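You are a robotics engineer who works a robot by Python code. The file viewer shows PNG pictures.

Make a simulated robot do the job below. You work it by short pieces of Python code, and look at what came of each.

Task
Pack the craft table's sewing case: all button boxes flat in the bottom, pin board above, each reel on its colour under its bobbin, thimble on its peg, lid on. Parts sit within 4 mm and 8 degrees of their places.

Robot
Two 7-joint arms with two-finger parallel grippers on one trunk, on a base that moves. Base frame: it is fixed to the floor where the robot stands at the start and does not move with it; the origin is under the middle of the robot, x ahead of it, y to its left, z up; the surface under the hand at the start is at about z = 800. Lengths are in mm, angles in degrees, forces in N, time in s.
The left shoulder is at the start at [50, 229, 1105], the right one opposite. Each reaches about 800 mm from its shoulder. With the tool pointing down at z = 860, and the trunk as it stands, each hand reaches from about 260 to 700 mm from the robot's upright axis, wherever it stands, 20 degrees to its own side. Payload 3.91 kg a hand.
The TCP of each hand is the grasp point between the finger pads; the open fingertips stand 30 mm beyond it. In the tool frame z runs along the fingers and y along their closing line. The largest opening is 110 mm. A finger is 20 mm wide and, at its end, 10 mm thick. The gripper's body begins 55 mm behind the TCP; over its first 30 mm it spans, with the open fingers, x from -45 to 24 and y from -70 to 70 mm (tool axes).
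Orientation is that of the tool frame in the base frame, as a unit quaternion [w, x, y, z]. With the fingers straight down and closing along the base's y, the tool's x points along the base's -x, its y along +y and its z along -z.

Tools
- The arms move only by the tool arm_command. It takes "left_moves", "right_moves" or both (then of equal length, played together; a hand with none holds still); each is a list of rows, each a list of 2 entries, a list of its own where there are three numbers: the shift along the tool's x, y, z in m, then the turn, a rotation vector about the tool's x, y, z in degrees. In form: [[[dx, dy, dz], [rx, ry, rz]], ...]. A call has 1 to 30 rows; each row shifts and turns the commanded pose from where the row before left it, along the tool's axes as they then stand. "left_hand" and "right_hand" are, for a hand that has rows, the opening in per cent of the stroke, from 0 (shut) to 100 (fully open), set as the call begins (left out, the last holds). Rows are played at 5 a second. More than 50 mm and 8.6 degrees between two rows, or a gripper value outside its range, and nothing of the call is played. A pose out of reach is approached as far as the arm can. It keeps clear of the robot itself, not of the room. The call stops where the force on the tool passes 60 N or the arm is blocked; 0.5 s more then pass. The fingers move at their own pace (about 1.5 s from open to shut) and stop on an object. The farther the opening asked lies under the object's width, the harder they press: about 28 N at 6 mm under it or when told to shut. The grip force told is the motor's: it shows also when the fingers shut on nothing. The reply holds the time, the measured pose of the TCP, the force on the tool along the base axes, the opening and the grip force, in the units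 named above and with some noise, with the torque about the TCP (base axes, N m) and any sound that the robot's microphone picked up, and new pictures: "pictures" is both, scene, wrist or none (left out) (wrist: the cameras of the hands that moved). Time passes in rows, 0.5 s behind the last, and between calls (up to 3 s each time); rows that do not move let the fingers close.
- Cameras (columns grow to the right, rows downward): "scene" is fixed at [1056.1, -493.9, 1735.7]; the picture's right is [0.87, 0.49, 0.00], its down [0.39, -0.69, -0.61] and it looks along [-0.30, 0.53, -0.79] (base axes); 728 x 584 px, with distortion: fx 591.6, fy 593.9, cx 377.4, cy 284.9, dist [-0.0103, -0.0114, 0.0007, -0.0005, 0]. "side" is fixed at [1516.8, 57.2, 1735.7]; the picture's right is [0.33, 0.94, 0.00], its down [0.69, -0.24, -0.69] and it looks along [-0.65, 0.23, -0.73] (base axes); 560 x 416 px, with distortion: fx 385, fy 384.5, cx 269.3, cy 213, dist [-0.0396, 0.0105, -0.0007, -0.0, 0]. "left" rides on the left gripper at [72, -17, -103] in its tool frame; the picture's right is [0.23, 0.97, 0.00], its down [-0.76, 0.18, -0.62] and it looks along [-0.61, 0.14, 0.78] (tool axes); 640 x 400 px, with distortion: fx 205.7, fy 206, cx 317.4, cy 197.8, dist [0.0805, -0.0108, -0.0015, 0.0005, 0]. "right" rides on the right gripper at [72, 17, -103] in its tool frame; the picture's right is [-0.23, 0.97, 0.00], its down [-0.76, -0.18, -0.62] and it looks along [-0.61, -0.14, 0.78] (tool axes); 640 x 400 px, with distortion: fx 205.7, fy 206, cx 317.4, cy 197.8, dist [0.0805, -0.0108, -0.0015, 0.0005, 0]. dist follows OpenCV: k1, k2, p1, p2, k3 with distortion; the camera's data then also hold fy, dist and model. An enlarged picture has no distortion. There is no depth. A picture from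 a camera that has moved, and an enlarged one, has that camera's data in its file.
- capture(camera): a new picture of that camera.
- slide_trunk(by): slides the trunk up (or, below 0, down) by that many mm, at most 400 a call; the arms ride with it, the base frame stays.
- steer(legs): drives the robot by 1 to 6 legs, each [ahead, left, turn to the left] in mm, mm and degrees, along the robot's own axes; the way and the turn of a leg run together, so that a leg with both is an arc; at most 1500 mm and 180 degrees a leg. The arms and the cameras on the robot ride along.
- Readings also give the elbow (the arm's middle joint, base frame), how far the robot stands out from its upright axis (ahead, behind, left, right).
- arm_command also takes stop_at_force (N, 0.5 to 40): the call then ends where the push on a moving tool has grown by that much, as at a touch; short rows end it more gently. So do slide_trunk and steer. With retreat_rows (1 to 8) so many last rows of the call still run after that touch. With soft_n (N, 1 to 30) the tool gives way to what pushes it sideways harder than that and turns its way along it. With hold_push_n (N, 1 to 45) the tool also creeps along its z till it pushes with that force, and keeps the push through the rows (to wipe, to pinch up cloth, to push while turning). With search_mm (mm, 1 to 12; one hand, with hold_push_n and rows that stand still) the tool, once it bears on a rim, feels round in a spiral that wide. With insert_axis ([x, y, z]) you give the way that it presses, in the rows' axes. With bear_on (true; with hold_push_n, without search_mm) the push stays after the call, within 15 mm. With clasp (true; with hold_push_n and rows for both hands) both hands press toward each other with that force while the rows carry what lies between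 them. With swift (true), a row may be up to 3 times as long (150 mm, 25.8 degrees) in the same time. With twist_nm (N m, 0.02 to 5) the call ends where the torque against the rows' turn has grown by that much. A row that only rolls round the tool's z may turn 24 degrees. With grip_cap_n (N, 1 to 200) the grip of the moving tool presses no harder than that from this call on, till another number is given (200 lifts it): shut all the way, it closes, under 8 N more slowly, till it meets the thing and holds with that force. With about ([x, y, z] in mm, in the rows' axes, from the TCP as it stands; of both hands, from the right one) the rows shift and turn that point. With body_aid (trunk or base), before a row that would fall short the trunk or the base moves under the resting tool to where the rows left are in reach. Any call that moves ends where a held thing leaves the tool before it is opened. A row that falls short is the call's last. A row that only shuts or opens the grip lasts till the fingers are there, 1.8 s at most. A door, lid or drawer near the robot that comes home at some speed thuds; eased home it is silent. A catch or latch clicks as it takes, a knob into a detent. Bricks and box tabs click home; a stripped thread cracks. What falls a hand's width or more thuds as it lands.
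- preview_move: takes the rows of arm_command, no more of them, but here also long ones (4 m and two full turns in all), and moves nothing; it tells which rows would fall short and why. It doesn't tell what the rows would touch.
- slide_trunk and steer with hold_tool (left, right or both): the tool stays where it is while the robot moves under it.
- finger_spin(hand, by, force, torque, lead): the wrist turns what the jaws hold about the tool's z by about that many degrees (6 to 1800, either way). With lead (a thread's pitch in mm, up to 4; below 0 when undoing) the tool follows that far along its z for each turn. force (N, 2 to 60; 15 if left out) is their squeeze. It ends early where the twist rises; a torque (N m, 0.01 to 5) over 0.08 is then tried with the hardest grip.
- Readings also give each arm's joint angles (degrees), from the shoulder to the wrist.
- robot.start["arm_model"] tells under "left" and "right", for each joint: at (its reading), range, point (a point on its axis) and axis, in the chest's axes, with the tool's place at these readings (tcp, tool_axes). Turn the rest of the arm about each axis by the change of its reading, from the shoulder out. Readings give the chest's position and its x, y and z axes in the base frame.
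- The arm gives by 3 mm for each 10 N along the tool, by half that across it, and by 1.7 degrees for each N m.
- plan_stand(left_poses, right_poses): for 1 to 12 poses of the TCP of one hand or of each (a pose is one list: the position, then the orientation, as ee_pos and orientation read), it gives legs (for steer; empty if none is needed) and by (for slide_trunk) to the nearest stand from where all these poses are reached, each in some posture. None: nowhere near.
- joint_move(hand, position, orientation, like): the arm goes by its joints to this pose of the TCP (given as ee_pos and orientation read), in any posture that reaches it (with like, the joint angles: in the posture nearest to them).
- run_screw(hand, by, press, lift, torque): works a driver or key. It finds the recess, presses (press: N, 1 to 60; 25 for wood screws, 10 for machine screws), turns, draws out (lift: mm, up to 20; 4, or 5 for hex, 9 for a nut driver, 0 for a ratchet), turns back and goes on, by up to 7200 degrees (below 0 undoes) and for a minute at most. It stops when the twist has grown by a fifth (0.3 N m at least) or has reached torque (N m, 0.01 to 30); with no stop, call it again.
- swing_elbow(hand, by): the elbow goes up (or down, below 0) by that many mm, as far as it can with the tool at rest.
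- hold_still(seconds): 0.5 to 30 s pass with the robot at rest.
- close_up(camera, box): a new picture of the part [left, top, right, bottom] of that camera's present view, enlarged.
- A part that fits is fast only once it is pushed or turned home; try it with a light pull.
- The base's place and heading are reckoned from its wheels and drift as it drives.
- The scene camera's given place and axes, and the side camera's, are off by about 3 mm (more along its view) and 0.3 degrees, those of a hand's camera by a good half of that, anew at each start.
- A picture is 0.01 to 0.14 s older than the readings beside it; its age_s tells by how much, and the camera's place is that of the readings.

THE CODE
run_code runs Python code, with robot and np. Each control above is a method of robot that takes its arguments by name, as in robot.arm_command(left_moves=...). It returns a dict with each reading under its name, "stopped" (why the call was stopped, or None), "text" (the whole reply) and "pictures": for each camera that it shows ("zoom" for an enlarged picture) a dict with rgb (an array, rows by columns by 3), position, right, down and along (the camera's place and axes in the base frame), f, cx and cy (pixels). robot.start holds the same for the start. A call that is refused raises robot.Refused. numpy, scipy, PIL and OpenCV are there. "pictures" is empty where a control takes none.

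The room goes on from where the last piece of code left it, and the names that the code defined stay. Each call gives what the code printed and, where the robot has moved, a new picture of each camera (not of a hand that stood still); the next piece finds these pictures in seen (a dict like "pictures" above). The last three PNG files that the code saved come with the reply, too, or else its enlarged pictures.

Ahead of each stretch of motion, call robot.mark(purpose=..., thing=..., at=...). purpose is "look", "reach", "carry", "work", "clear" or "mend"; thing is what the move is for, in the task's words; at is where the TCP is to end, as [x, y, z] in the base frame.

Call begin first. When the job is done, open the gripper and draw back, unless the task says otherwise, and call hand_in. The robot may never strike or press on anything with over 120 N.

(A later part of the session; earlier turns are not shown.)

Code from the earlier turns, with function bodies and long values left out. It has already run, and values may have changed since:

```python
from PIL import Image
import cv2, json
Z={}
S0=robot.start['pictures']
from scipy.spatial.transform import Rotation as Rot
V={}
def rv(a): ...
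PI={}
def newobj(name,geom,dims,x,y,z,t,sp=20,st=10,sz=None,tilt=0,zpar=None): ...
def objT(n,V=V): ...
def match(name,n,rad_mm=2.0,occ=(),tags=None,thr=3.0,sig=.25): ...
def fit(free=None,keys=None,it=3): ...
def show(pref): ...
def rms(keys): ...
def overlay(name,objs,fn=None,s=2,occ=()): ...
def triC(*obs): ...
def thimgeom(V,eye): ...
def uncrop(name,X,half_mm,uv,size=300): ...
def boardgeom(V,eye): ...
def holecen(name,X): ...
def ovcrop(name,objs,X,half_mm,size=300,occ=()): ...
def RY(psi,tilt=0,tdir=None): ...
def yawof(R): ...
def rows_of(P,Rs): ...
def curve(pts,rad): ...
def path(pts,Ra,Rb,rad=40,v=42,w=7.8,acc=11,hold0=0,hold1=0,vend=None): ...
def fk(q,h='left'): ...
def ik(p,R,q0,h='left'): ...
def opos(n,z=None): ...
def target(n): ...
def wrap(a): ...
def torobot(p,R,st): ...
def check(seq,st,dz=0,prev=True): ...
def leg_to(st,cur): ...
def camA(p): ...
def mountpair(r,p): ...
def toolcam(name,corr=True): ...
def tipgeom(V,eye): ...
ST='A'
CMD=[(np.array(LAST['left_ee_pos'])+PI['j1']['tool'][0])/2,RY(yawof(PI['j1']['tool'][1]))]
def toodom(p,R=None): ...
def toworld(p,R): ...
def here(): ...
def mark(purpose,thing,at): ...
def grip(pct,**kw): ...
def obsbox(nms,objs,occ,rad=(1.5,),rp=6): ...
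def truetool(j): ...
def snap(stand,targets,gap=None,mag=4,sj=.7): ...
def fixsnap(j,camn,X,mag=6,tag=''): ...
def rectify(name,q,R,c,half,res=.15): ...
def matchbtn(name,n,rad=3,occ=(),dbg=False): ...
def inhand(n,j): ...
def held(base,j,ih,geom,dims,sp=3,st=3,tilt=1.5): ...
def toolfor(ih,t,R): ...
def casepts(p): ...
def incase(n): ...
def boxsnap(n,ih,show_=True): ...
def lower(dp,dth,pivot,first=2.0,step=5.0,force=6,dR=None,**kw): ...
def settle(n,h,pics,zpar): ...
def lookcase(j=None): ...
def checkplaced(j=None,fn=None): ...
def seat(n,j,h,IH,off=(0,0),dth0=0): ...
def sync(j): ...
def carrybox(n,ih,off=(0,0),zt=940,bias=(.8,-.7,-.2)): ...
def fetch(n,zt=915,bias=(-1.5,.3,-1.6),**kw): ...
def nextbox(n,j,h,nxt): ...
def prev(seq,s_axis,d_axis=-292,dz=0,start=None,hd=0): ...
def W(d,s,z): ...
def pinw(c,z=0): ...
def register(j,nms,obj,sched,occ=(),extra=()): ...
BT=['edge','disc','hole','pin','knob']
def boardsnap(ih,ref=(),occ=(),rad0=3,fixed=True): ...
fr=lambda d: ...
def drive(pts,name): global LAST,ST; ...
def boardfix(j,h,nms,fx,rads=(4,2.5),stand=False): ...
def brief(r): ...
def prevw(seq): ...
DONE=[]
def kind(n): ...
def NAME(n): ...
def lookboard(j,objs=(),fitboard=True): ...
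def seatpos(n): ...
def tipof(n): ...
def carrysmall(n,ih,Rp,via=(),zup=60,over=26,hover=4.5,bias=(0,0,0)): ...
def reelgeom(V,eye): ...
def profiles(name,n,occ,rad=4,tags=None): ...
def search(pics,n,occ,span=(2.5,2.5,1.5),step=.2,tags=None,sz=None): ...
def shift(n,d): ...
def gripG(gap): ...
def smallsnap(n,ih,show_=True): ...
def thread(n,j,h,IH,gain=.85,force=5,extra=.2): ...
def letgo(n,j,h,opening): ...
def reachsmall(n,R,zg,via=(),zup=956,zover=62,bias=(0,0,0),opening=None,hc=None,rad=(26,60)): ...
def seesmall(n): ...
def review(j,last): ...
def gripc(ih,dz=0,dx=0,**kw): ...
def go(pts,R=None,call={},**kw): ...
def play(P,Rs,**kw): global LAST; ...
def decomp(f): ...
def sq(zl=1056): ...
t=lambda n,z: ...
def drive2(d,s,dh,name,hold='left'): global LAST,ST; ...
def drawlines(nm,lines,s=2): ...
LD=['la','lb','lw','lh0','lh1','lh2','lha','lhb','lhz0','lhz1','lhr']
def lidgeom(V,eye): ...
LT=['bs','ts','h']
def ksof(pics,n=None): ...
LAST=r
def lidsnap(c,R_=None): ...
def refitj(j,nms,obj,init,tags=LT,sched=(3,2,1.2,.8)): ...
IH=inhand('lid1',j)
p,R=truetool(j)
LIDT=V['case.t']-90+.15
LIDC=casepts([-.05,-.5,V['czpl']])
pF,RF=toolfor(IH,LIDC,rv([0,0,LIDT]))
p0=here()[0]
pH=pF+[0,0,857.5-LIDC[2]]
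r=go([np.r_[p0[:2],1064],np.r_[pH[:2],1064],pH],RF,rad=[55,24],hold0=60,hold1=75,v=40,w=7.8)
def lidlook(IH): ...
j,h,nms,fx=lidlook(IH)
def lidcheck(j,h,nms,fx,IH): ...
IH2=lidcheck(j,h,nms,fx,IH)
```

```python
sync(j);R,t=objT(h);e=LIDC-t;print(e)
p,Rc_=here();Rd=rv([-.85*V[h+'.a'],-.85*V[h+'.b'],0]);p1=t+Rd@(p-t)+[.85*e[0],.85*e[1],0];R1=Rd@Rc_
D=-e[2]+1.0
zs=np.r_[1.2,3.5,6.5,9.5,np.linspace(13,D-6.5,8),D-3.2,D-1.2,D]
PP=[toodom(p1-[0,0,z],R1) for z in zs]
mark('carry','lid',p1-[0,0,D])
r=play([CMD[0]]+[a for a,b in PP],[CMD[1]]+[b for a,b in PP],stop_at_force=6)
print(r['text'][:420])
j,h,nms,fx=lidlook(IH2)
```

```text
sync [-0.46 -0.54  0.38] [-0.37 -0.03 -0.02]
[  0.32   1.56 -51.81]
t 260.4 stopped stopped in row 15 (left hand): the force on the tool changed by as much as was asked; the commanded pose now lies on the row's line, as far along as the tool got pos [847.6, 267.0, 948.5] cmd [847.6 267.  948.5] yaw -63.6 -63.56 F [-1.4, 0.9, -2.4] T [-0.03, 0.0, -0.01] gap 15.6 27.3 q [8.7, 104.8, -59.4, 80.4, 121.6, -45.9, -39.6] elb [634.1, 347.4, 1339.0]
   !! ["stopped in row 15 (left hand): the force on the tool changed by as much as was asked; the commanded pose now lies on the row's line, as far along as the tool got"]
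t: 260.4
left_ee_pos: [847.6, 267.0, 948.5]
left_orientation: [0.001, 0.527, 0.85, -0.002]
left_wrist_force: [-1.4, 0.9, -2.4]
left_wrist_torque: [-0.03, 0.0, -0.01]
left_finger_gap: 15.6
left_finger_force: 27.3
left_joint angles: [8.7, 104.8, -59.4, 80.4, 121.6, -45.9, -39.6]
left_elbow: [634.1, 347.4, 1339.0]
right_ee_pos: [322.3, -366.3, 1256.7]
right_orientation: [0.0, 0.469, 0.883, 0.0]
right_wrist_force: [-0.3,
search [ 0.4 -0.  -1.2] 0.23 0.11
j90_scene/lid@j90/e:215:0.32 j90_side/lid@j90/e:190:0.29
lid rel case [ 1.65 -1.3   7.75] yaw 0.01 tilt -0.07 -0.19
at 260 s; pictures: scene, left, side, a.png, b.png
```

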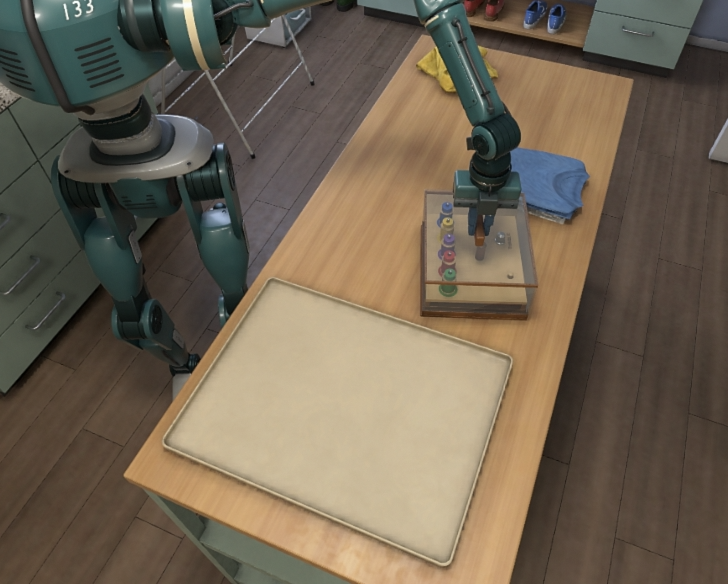

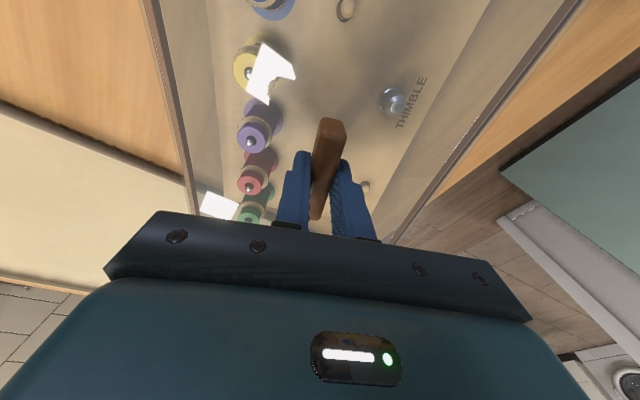

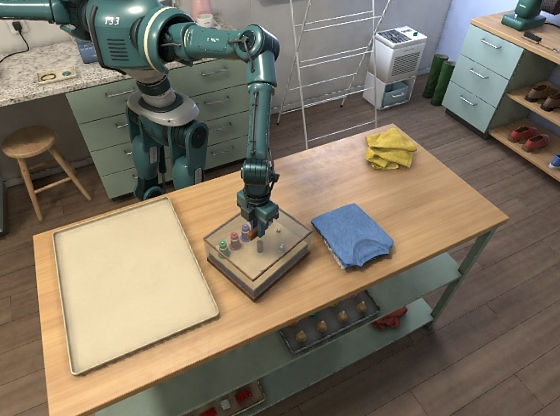

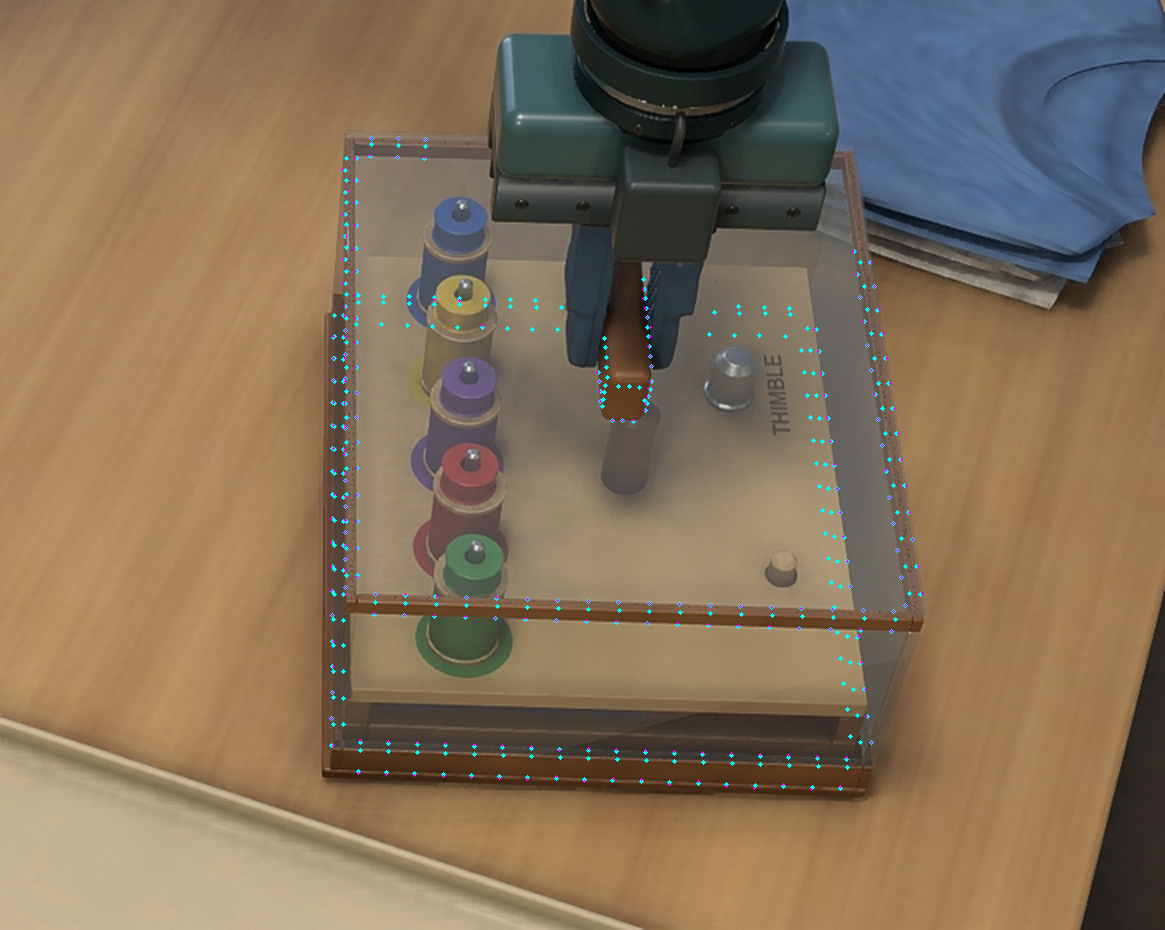

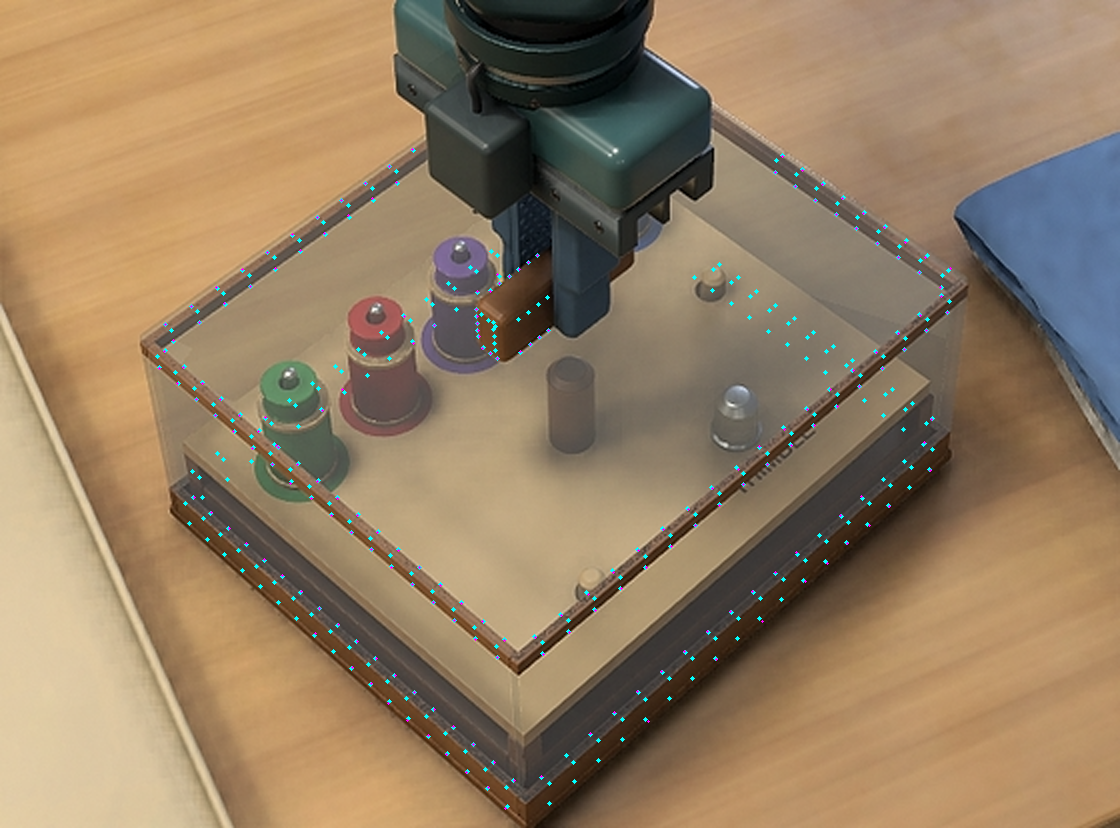

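```python
occ=['board!','case']+DONE
fx2=[fixsnap(j,'scene',casepts([0,-95,40]),5.5,'N'),fixsnap(j,'side',casepts([70,-80,30]),6,'N')]
IH3=lidcheck(j,h,nms,fx,IH2)
for rad in(.9,.6):
    for nm in fx+fx2: match(nm,h,rad,occ=occ,tags=['ts','h'],thr=4)
    fit(lambda d:d.startswith(h+'.'),ksof(fx+fx2+nms,h),it=2)
rms(ksof(fx+fx2+nms,h));R,t=objT(h);Rc,tc=objT('case')
print('lid rel case',Rc.T@(t-tc),'yaw',round(wrap(V[h+'.t']+90-V['case.t']),2),'tilt',round(V[h+'.a'],2),round(V[h+'.b'],2))
Image.fromarray(cv2.resize(Z[fx2[0]]['rgb'],None,fx=1.7,fy=1.7,interpolation=cv2.INTER_CUBIC)).save('b.png');Image.fromarray(cv2.resize(Z[fx2[1]]['rgb'],None,fx=2.2,fy=2.2,interpolation=cv2.INTER_CUBIC)).save('c.png')
```

```text
j90_0/lid@j90/e:32:0.08 j90_1/lid@j90/e:83:0.16
j90.x=0.31(0.08) j90.y=-0.51(0.09) j90.z=-1.00(0.08) j90.a=0.07(0.05) j90.b=-0.11(0.04) j90.c=-0.08(0.05)
j90_0/lid@j90/e:30:0.05 j90_0/board!/e:41:0.18 j90_1/lid@j90/e:74:0.29 j90_1/board!/e:81:0.19 j90_scene/lid@j90/e:204:0.30 j90_scene/board!/e:136:0.11 j90_side/lid@j90/e:179:0.25 j90_side/board!/e:131:0.15
j90.x=0.17(0.05) j90.y=-0.52(0.06) j90.z=-0.80(0.06) j90.a=-0.06(0.04) j90.b=-0.03(0.03) j90.c=-0.18(0.03)
lid rel case [ 1.33 -1.41  7.76] yaw 0.04 tilt -0.15 -0.08
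[  0.31   0.04 140.4 ] [-0.14  0.2   0.05]
true-cmd [ 0.33  0.71 -1.64] [-0.36 -0.01 -0.14]
j90_0/lid@j90/e:30:0.09 j90_1/lid@j90/e:74:0.21 j90_scene/lid@j90/e:127:0.22 j90_side/lid@j90/e:129:0.09 j90_sceneN/lid@j90/e:69:0.09 j90_sideN/lid@j90/e:48:0.12
lid rel case [ 1.05 -1.4   7.72] yaw 0.17 tilt -0.2 0.07
at 260 s; pictures: a.png, b.png, c.png
```

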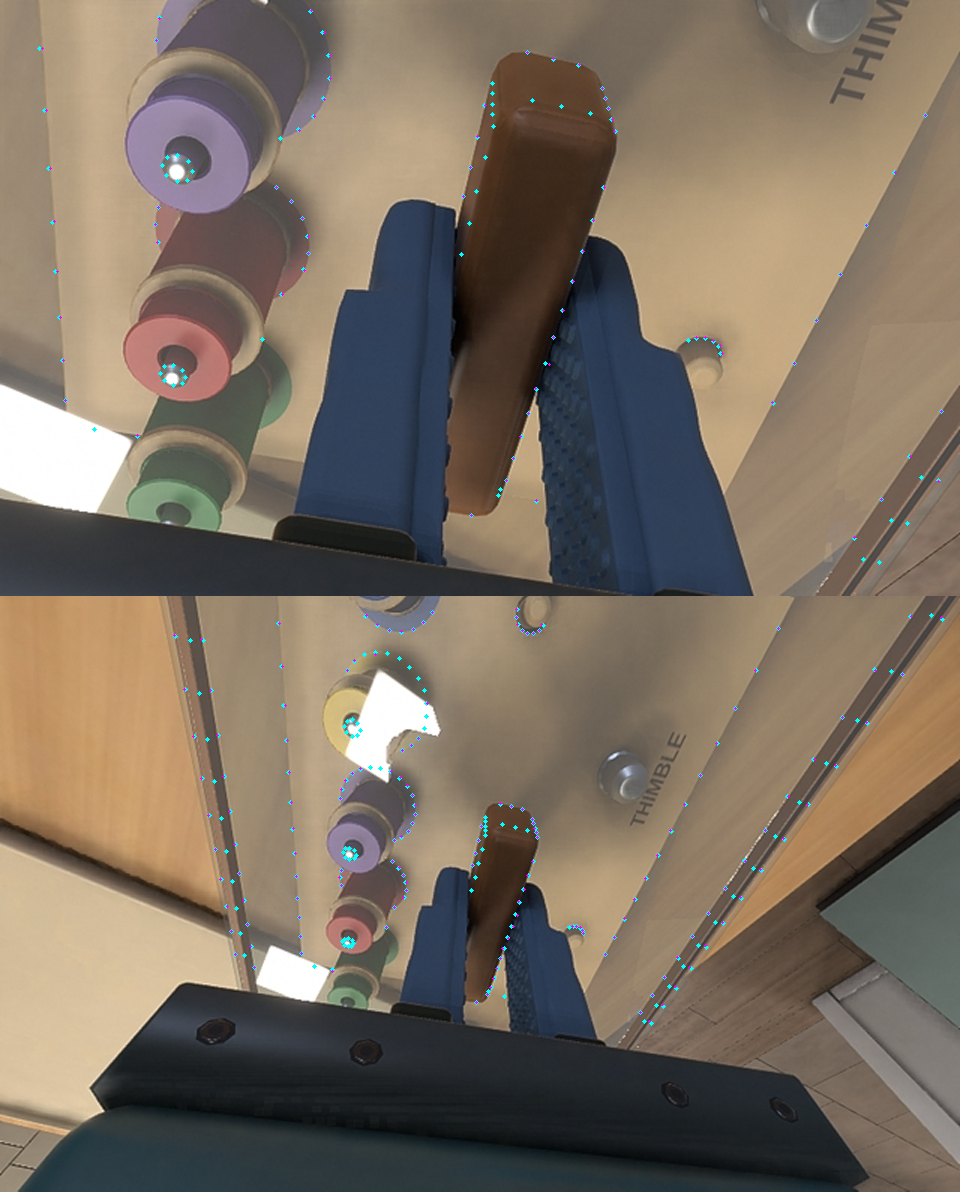

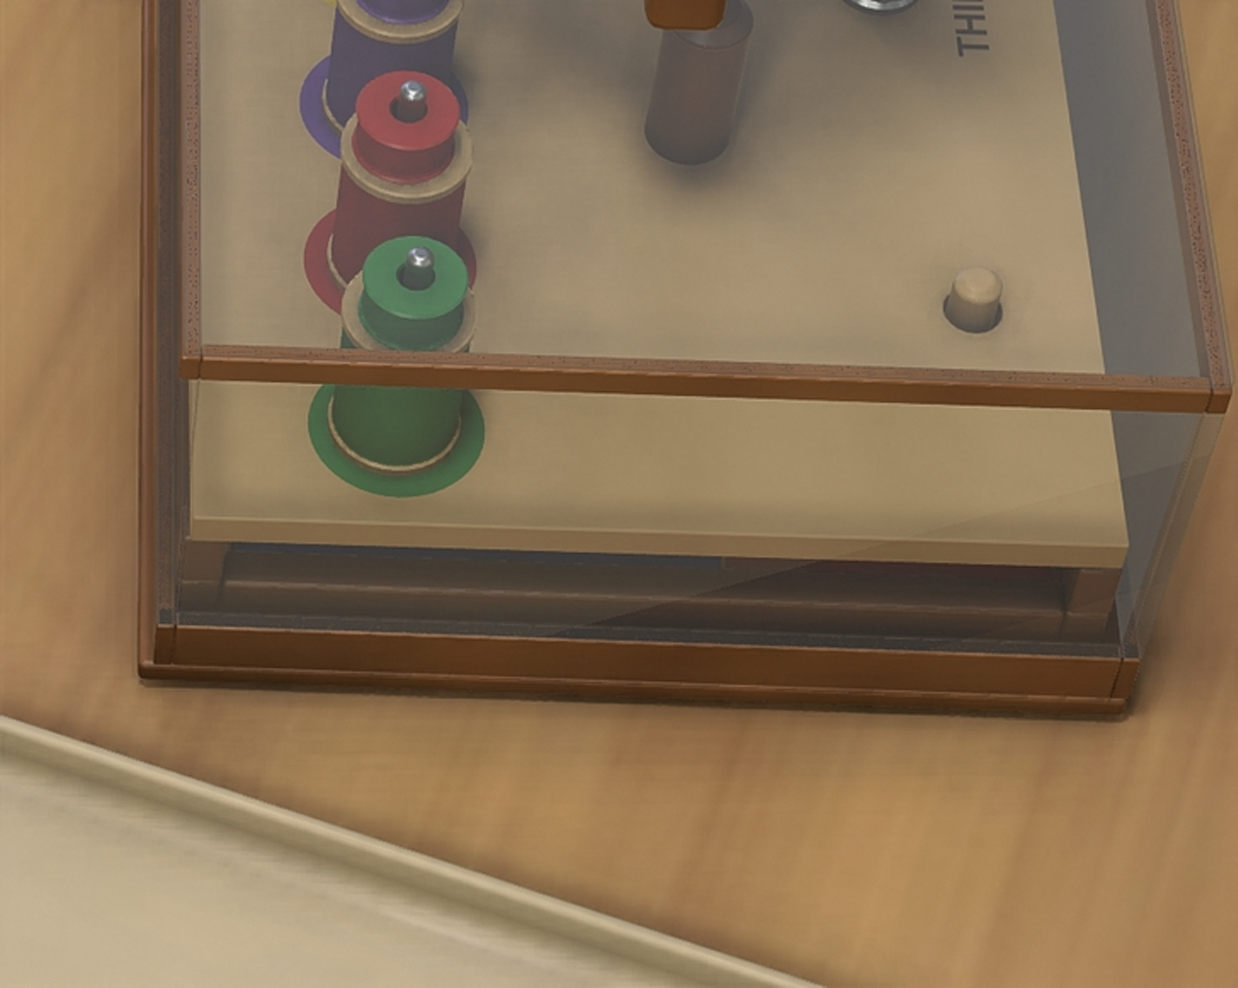

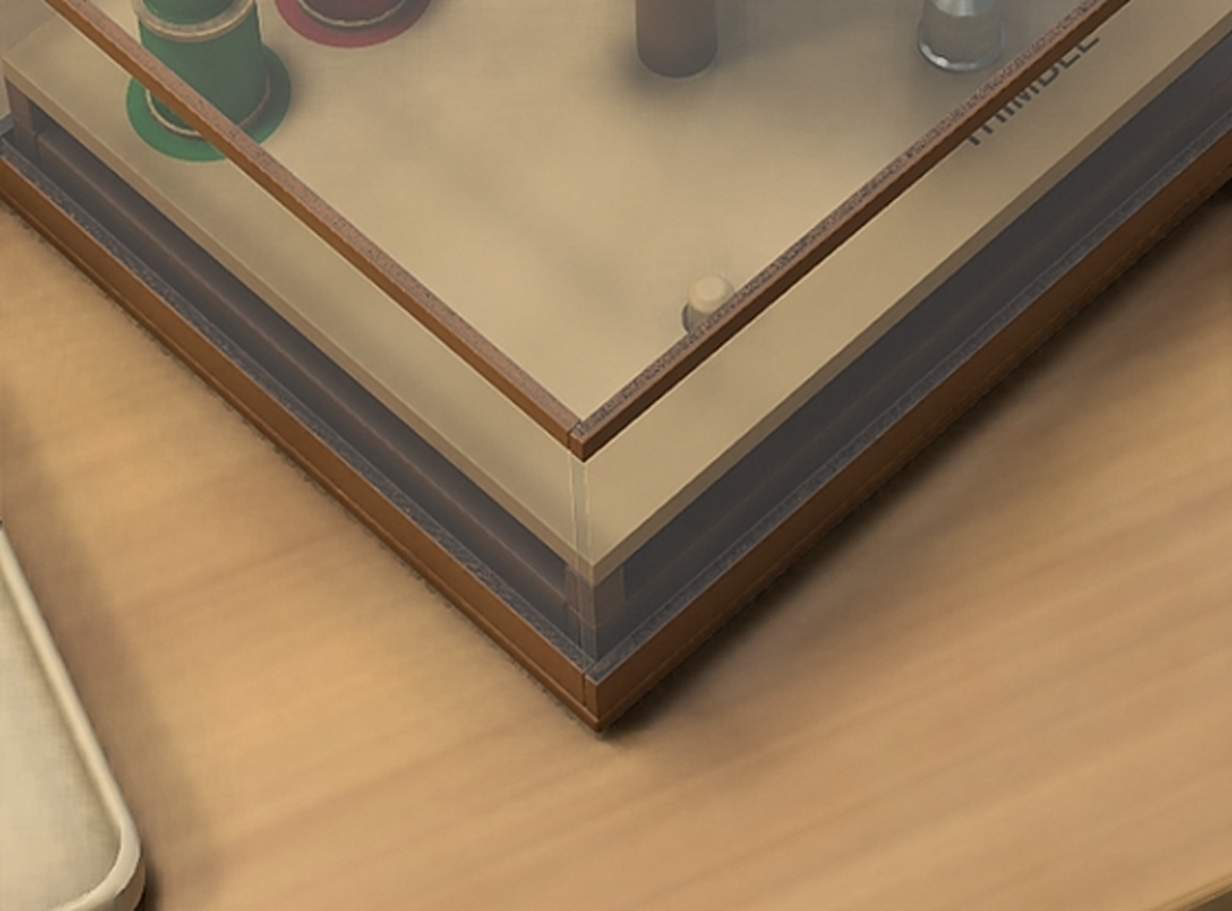

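```python
sync(j);p=here()[0];pe=np.array([735.,255,1065])
mark('clear','lid',pe)
r=grip(40)
assert r['left_finger_gap']>30
r=go([np.r_[p[:2],1050],pe],None,rad=[45],v=46,call=dict(left_hand=100))
j,nms=snap(ST,[casepts([0,0,80])],mag=[1.8],sj=1.5)
fx=[fixsnap(j,'scene',casepts([0,0,60]),3.6),fixsnap(j,'side',casepts([0,0,60]),4.2)]
newobj('lid!',lidgeom,LD,V[h+'.x'],V[h+'.y'],V[h+'.z'],V[h+'.t'],sp=2,st=1,sz=2,tilt=1)
for rad in(1.4,.9,.6):
    for nm in fx: match(nm,'lid!',rad,occ=occ,tags=['ts','h'],thr=4)
    fit(lambda d:d.startswith('lid!.'),ksof(fx,'lid!'),it=2)
rms(ksof(fx,'lid!'));R,t=objT('lid!');Rc,tc=objT('case')
print('lid rel case',Rc.T@(t-tc),'yaw',round(wrap(V['lid!.t']+90-V['case.t']),2),'tilt',round(V['lid!.a'],2),round(V['lid!.b'],2))
Image.fromarray(cv2.resize(Z[fx[0]]['rgb'],None,fx=1.5,fy=1.5,interpolation=cv2.INTER_CUBIC)).save('a.png');Image.fromarray(cv2.resize(Z[fx[1]]['rgb'],None,fx=2,fy=2,interpolation=cv2.INTER_CUBIC)).save('b.png')
```

```text
sync [ 0.33  0.71 -1.64] [-0.36 -0.01 -0.14]
t 261.1 stopped None pos [847.6, 266.7, 947.7] cmd [847.93 267.71 946.86] yaw -63.6 -63.56 F [-0.7, -0.3, -0.5] T [0.01, 0.01, 0.03] gap 43.7 0.2 q [8.6, 104.9, -59.4, 80.6, 121.5, -45.8, -39.4] elb [634.1, 347.4, 1339.0]
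t 263.4 stopped None pos [733.9, 262.0, 1065.7] cmd [ 734.76  262.74 1064.8 ] yaw -63.6 -63.56 F [0.2, -0.8, -0.4] T [0.03, -0.01, -0.03] gap 109.9 0.1 q [18.3, 134.7, -68.5, 115.4, 125.6, -41.1, -33.5] elb [548.1, 351.9, 1474.9]
j91_scene/lid!/e:180:0.16 j91_side/lid!/e:184:0.11
lid rel case [ 1.15 -1.39  7.76] yaw 0.12 tilt -0.18 0.01
at 263 s; pictures: scene, left, side, a.png, b.png
```

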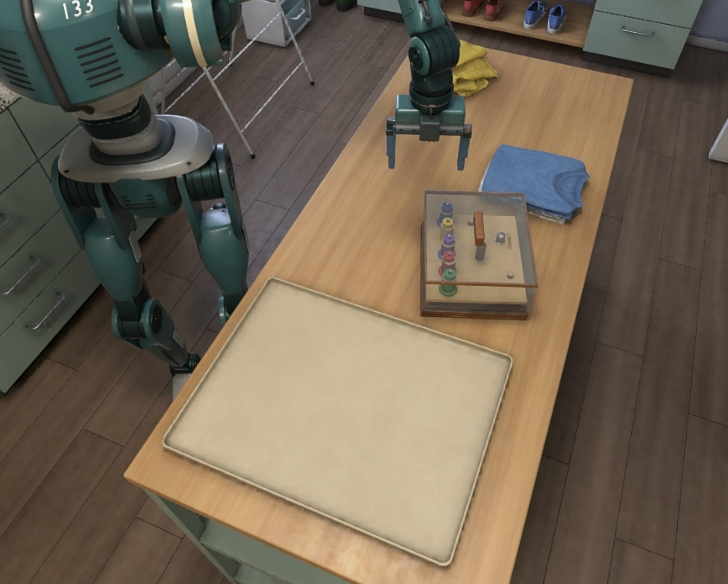

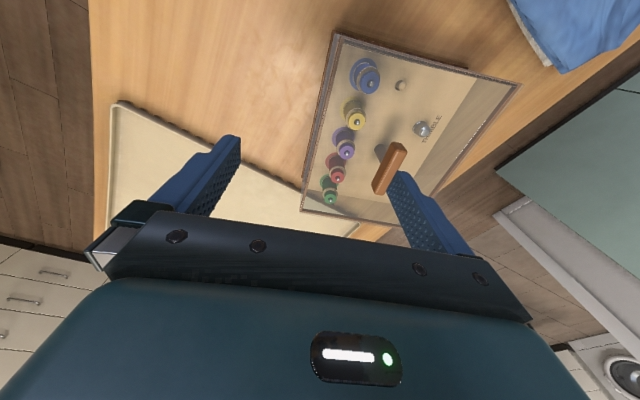

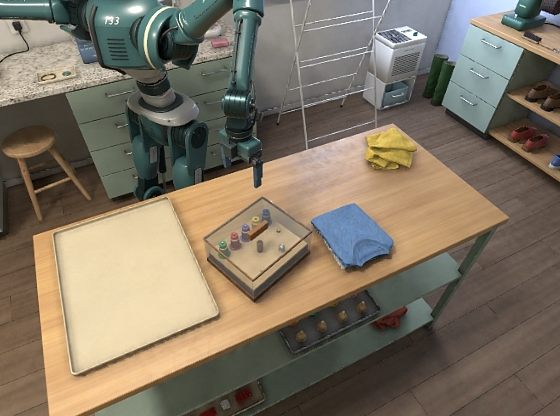

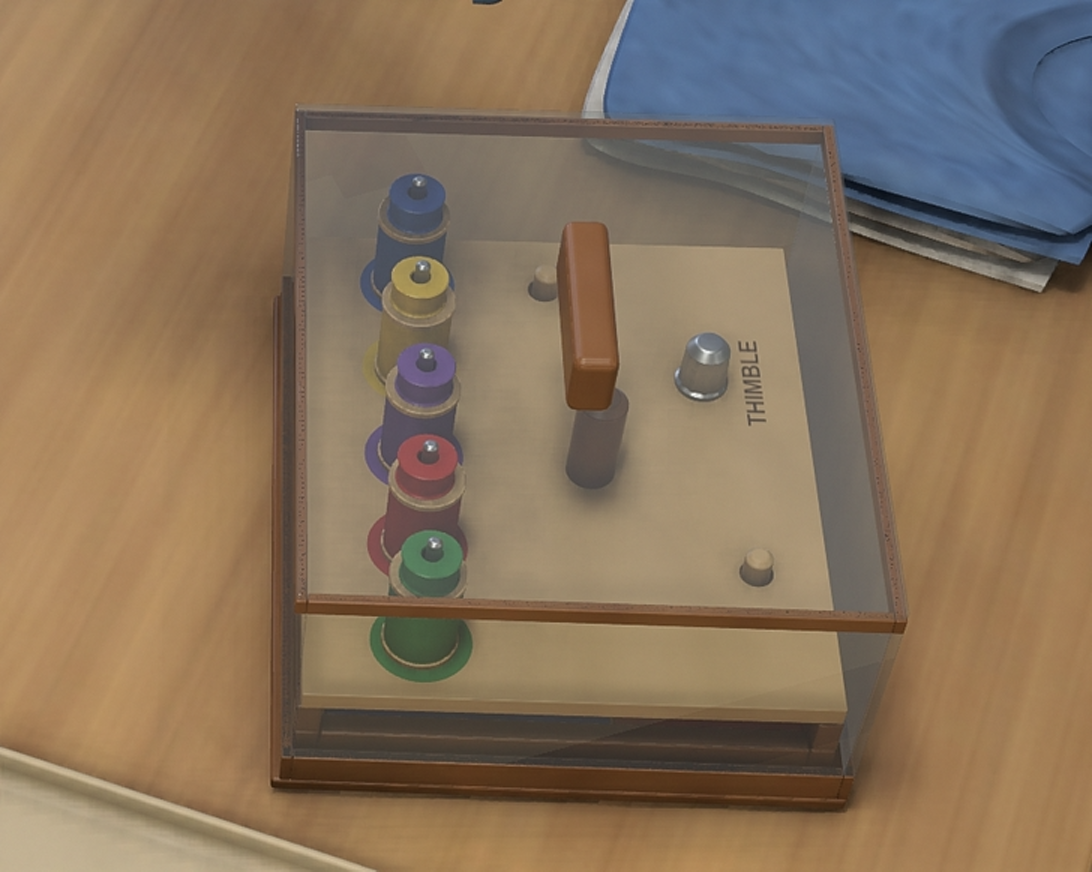

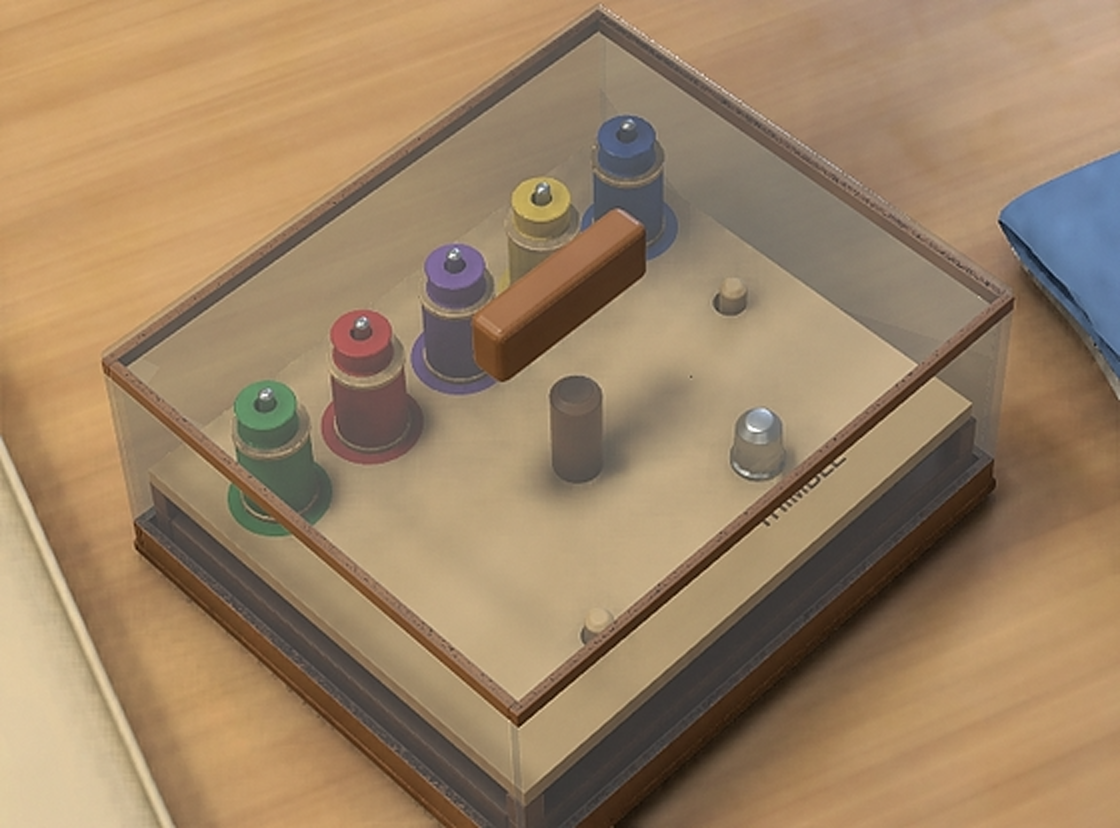

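```python
pics=lookboard(j,list(DONE))
S=robot.capture(camera='side')['pictures']['side']['rgb']
Image.fromarray(np.hstack([S0['side']['rgb'],S])).resize((1680,624)).save('a.png')
S=robot.capture(camera='scene')['pictures']['scene']['rgb']
Image.fromarray(np.hstack([S0['scene']['rgb'],S])).save('b.png')
Image.fromarray(cv2.resize(Z[nms[0]]['rgb'],None,fx=1.8,fy=1.8,interpolation=cv2.INTER_CUBIC)).save('c.png')
print(LAST['stops so far'],LAST['left_finger_gap'],LAST['right_finger_gap'])
```

```text
k92sceneA/board!/e:102:0.07 k92sceneA/reel_green!/e:34:0.27 k92sceneA/reel_red!/e:83:0.15 k92sceneA/reel_purple!/e:83:0.17 k92sceneA/reel_yellow!/e:71:0.11 k92sceneA/reel_blue!/e:75:0.19 k92sceneA/bob_red!/e:67:0.06 k92sceneA/bob_purple!/e:65:0.09 k92sceneA/bob_blue!/e:66:0.06 k92sceneA/bob_yellow!/e:63:0.14 k92sceneA/bob_green!/e:61:0.08 k92sceneA/thimble!/e:55:0.13 k92sceneB/board!/e:112:0.07 k92sceneB/reel_green!/e:90:0.22 k92sceneB/reel_red!/e:80:0.15 k92sceneB/reel_purple!/e:83:0.15 k92sceneB/reel_yellow!/e:49:0.14 k92sceneB/bob_red!/e:67:0.08 k92sceneB/bob_purple!/e:65:0.08 k92sceneB/bob_yellow!/e:6:0.19 k92sceneB/bob_green!/e:67:0.09 k92sceneB/thimble!/e:56:0.17 k92side/board!/e:147:0.08 k92side/reel_green!/e:102:0.25 k92side/reel_red!/e:104:0.34 k92side/reel_purple!/e:87:0.33 k92side/reel_yellow!/e:65:0.22 k92side/reel_blue!/e:93:0.22 k92side/bob_red!/e:65:0.12 k92side/bob_purple!/e:66:0.10 k92side/bob_blue!/e:66:0.08 k92side/bob_yellow!/e:66:0.12 k92side/bob_green!/e:66:0.08 k92side/thimble!/e:59:0.22
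board rel case [-0.12 -0.93 43.66] 0.42 -0.02 0.0
reel_green! [-0.69  0.43  0.67]
reel_red! [0.23 0.12 0.07]
reel_purple! [0.16 0.09 0.05]
reel_yellow! [-0.07 -0.78  0.11]
reel_blue! [-0.39  0.16  0.43]
bob_red! [-0.66 -0.25  0.14]
bob_purple! [ 0.3  -0.27  0.15]
bob_blue! [-0.27 -0.6   0.19]
bob_yellow! [-0.49 -0.36  0.22]
bob_green! [-0.6  -0.48  0.15]
thimble! [ 0.97 -0.4  -0.1 ]
1 109.9 109.9
at 263 s; pictures: a.png, b.png, c.png
```

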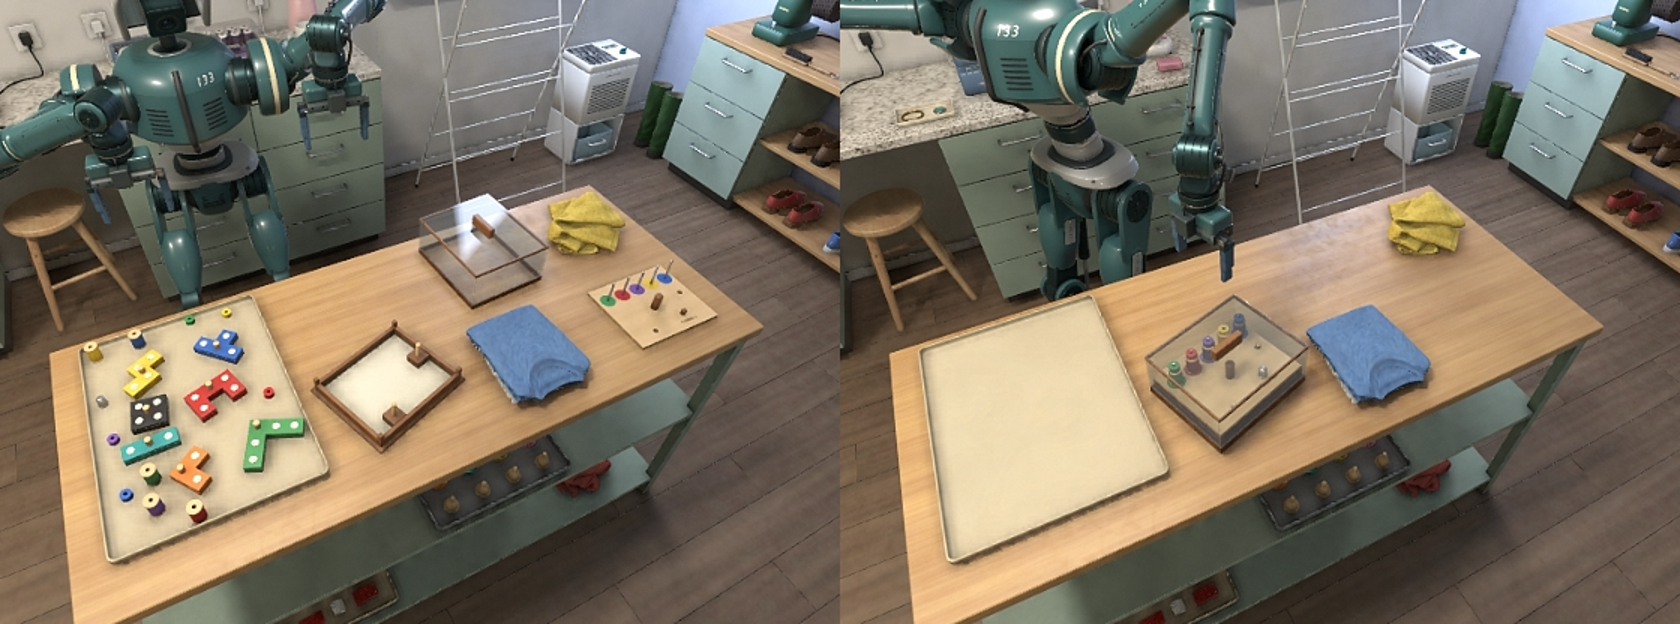

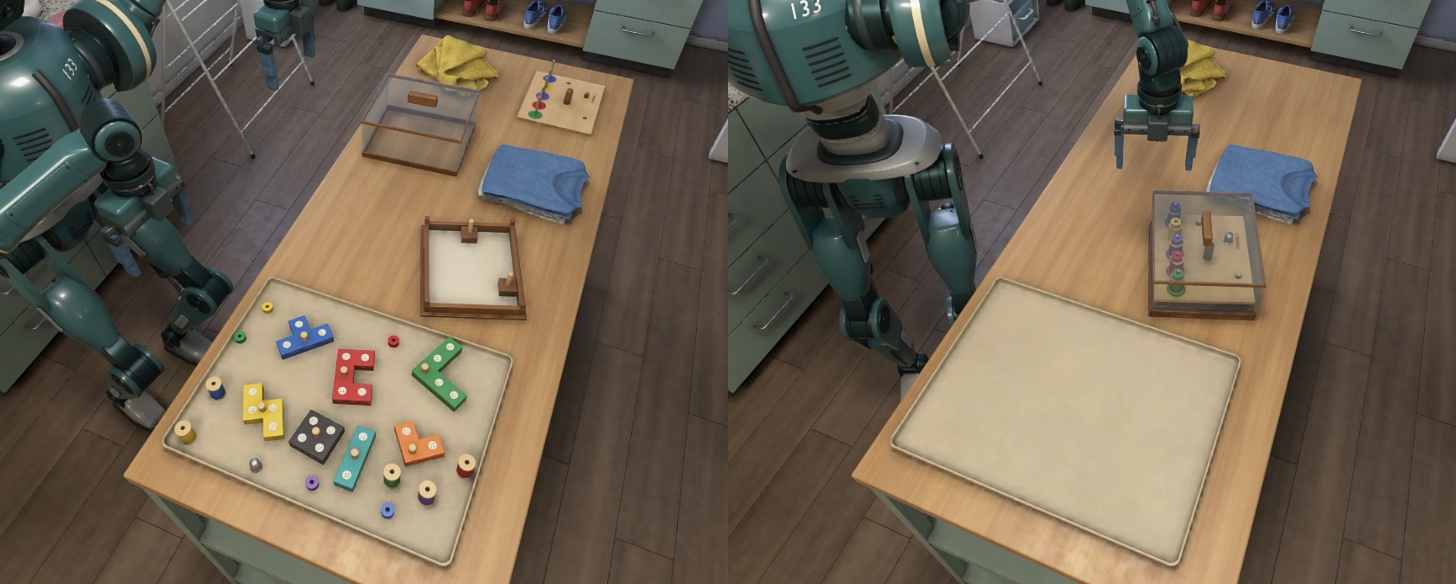

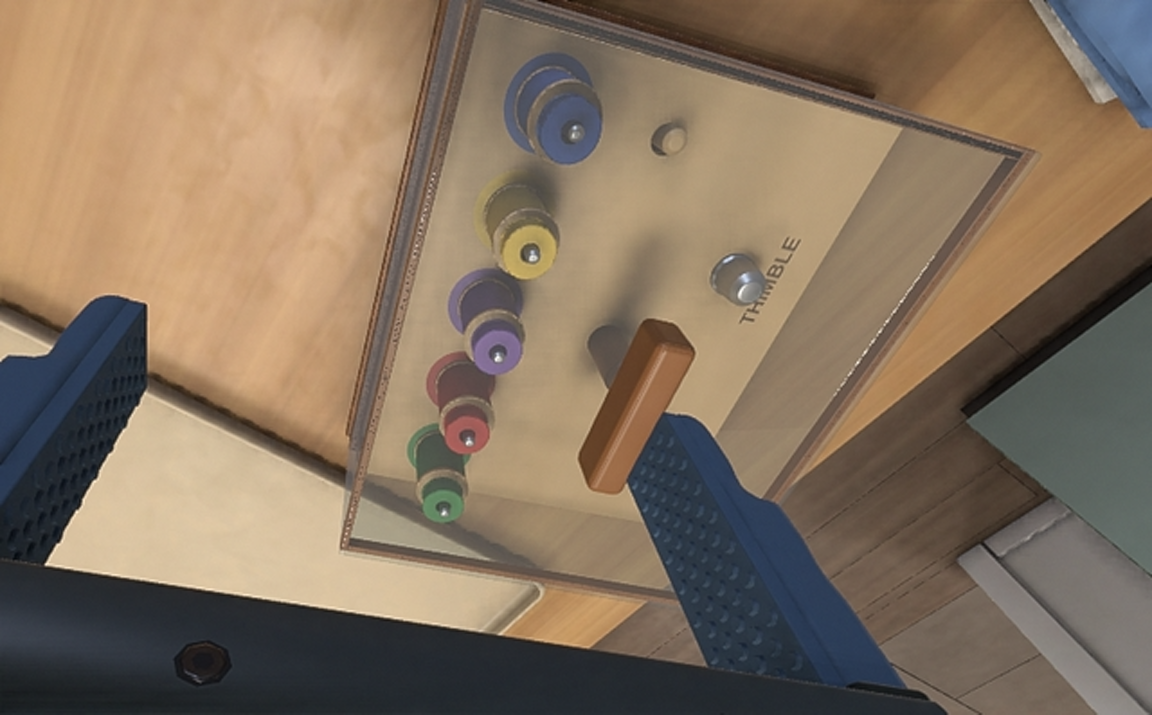

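Request:
hand_in()

```text
Handed in.
```

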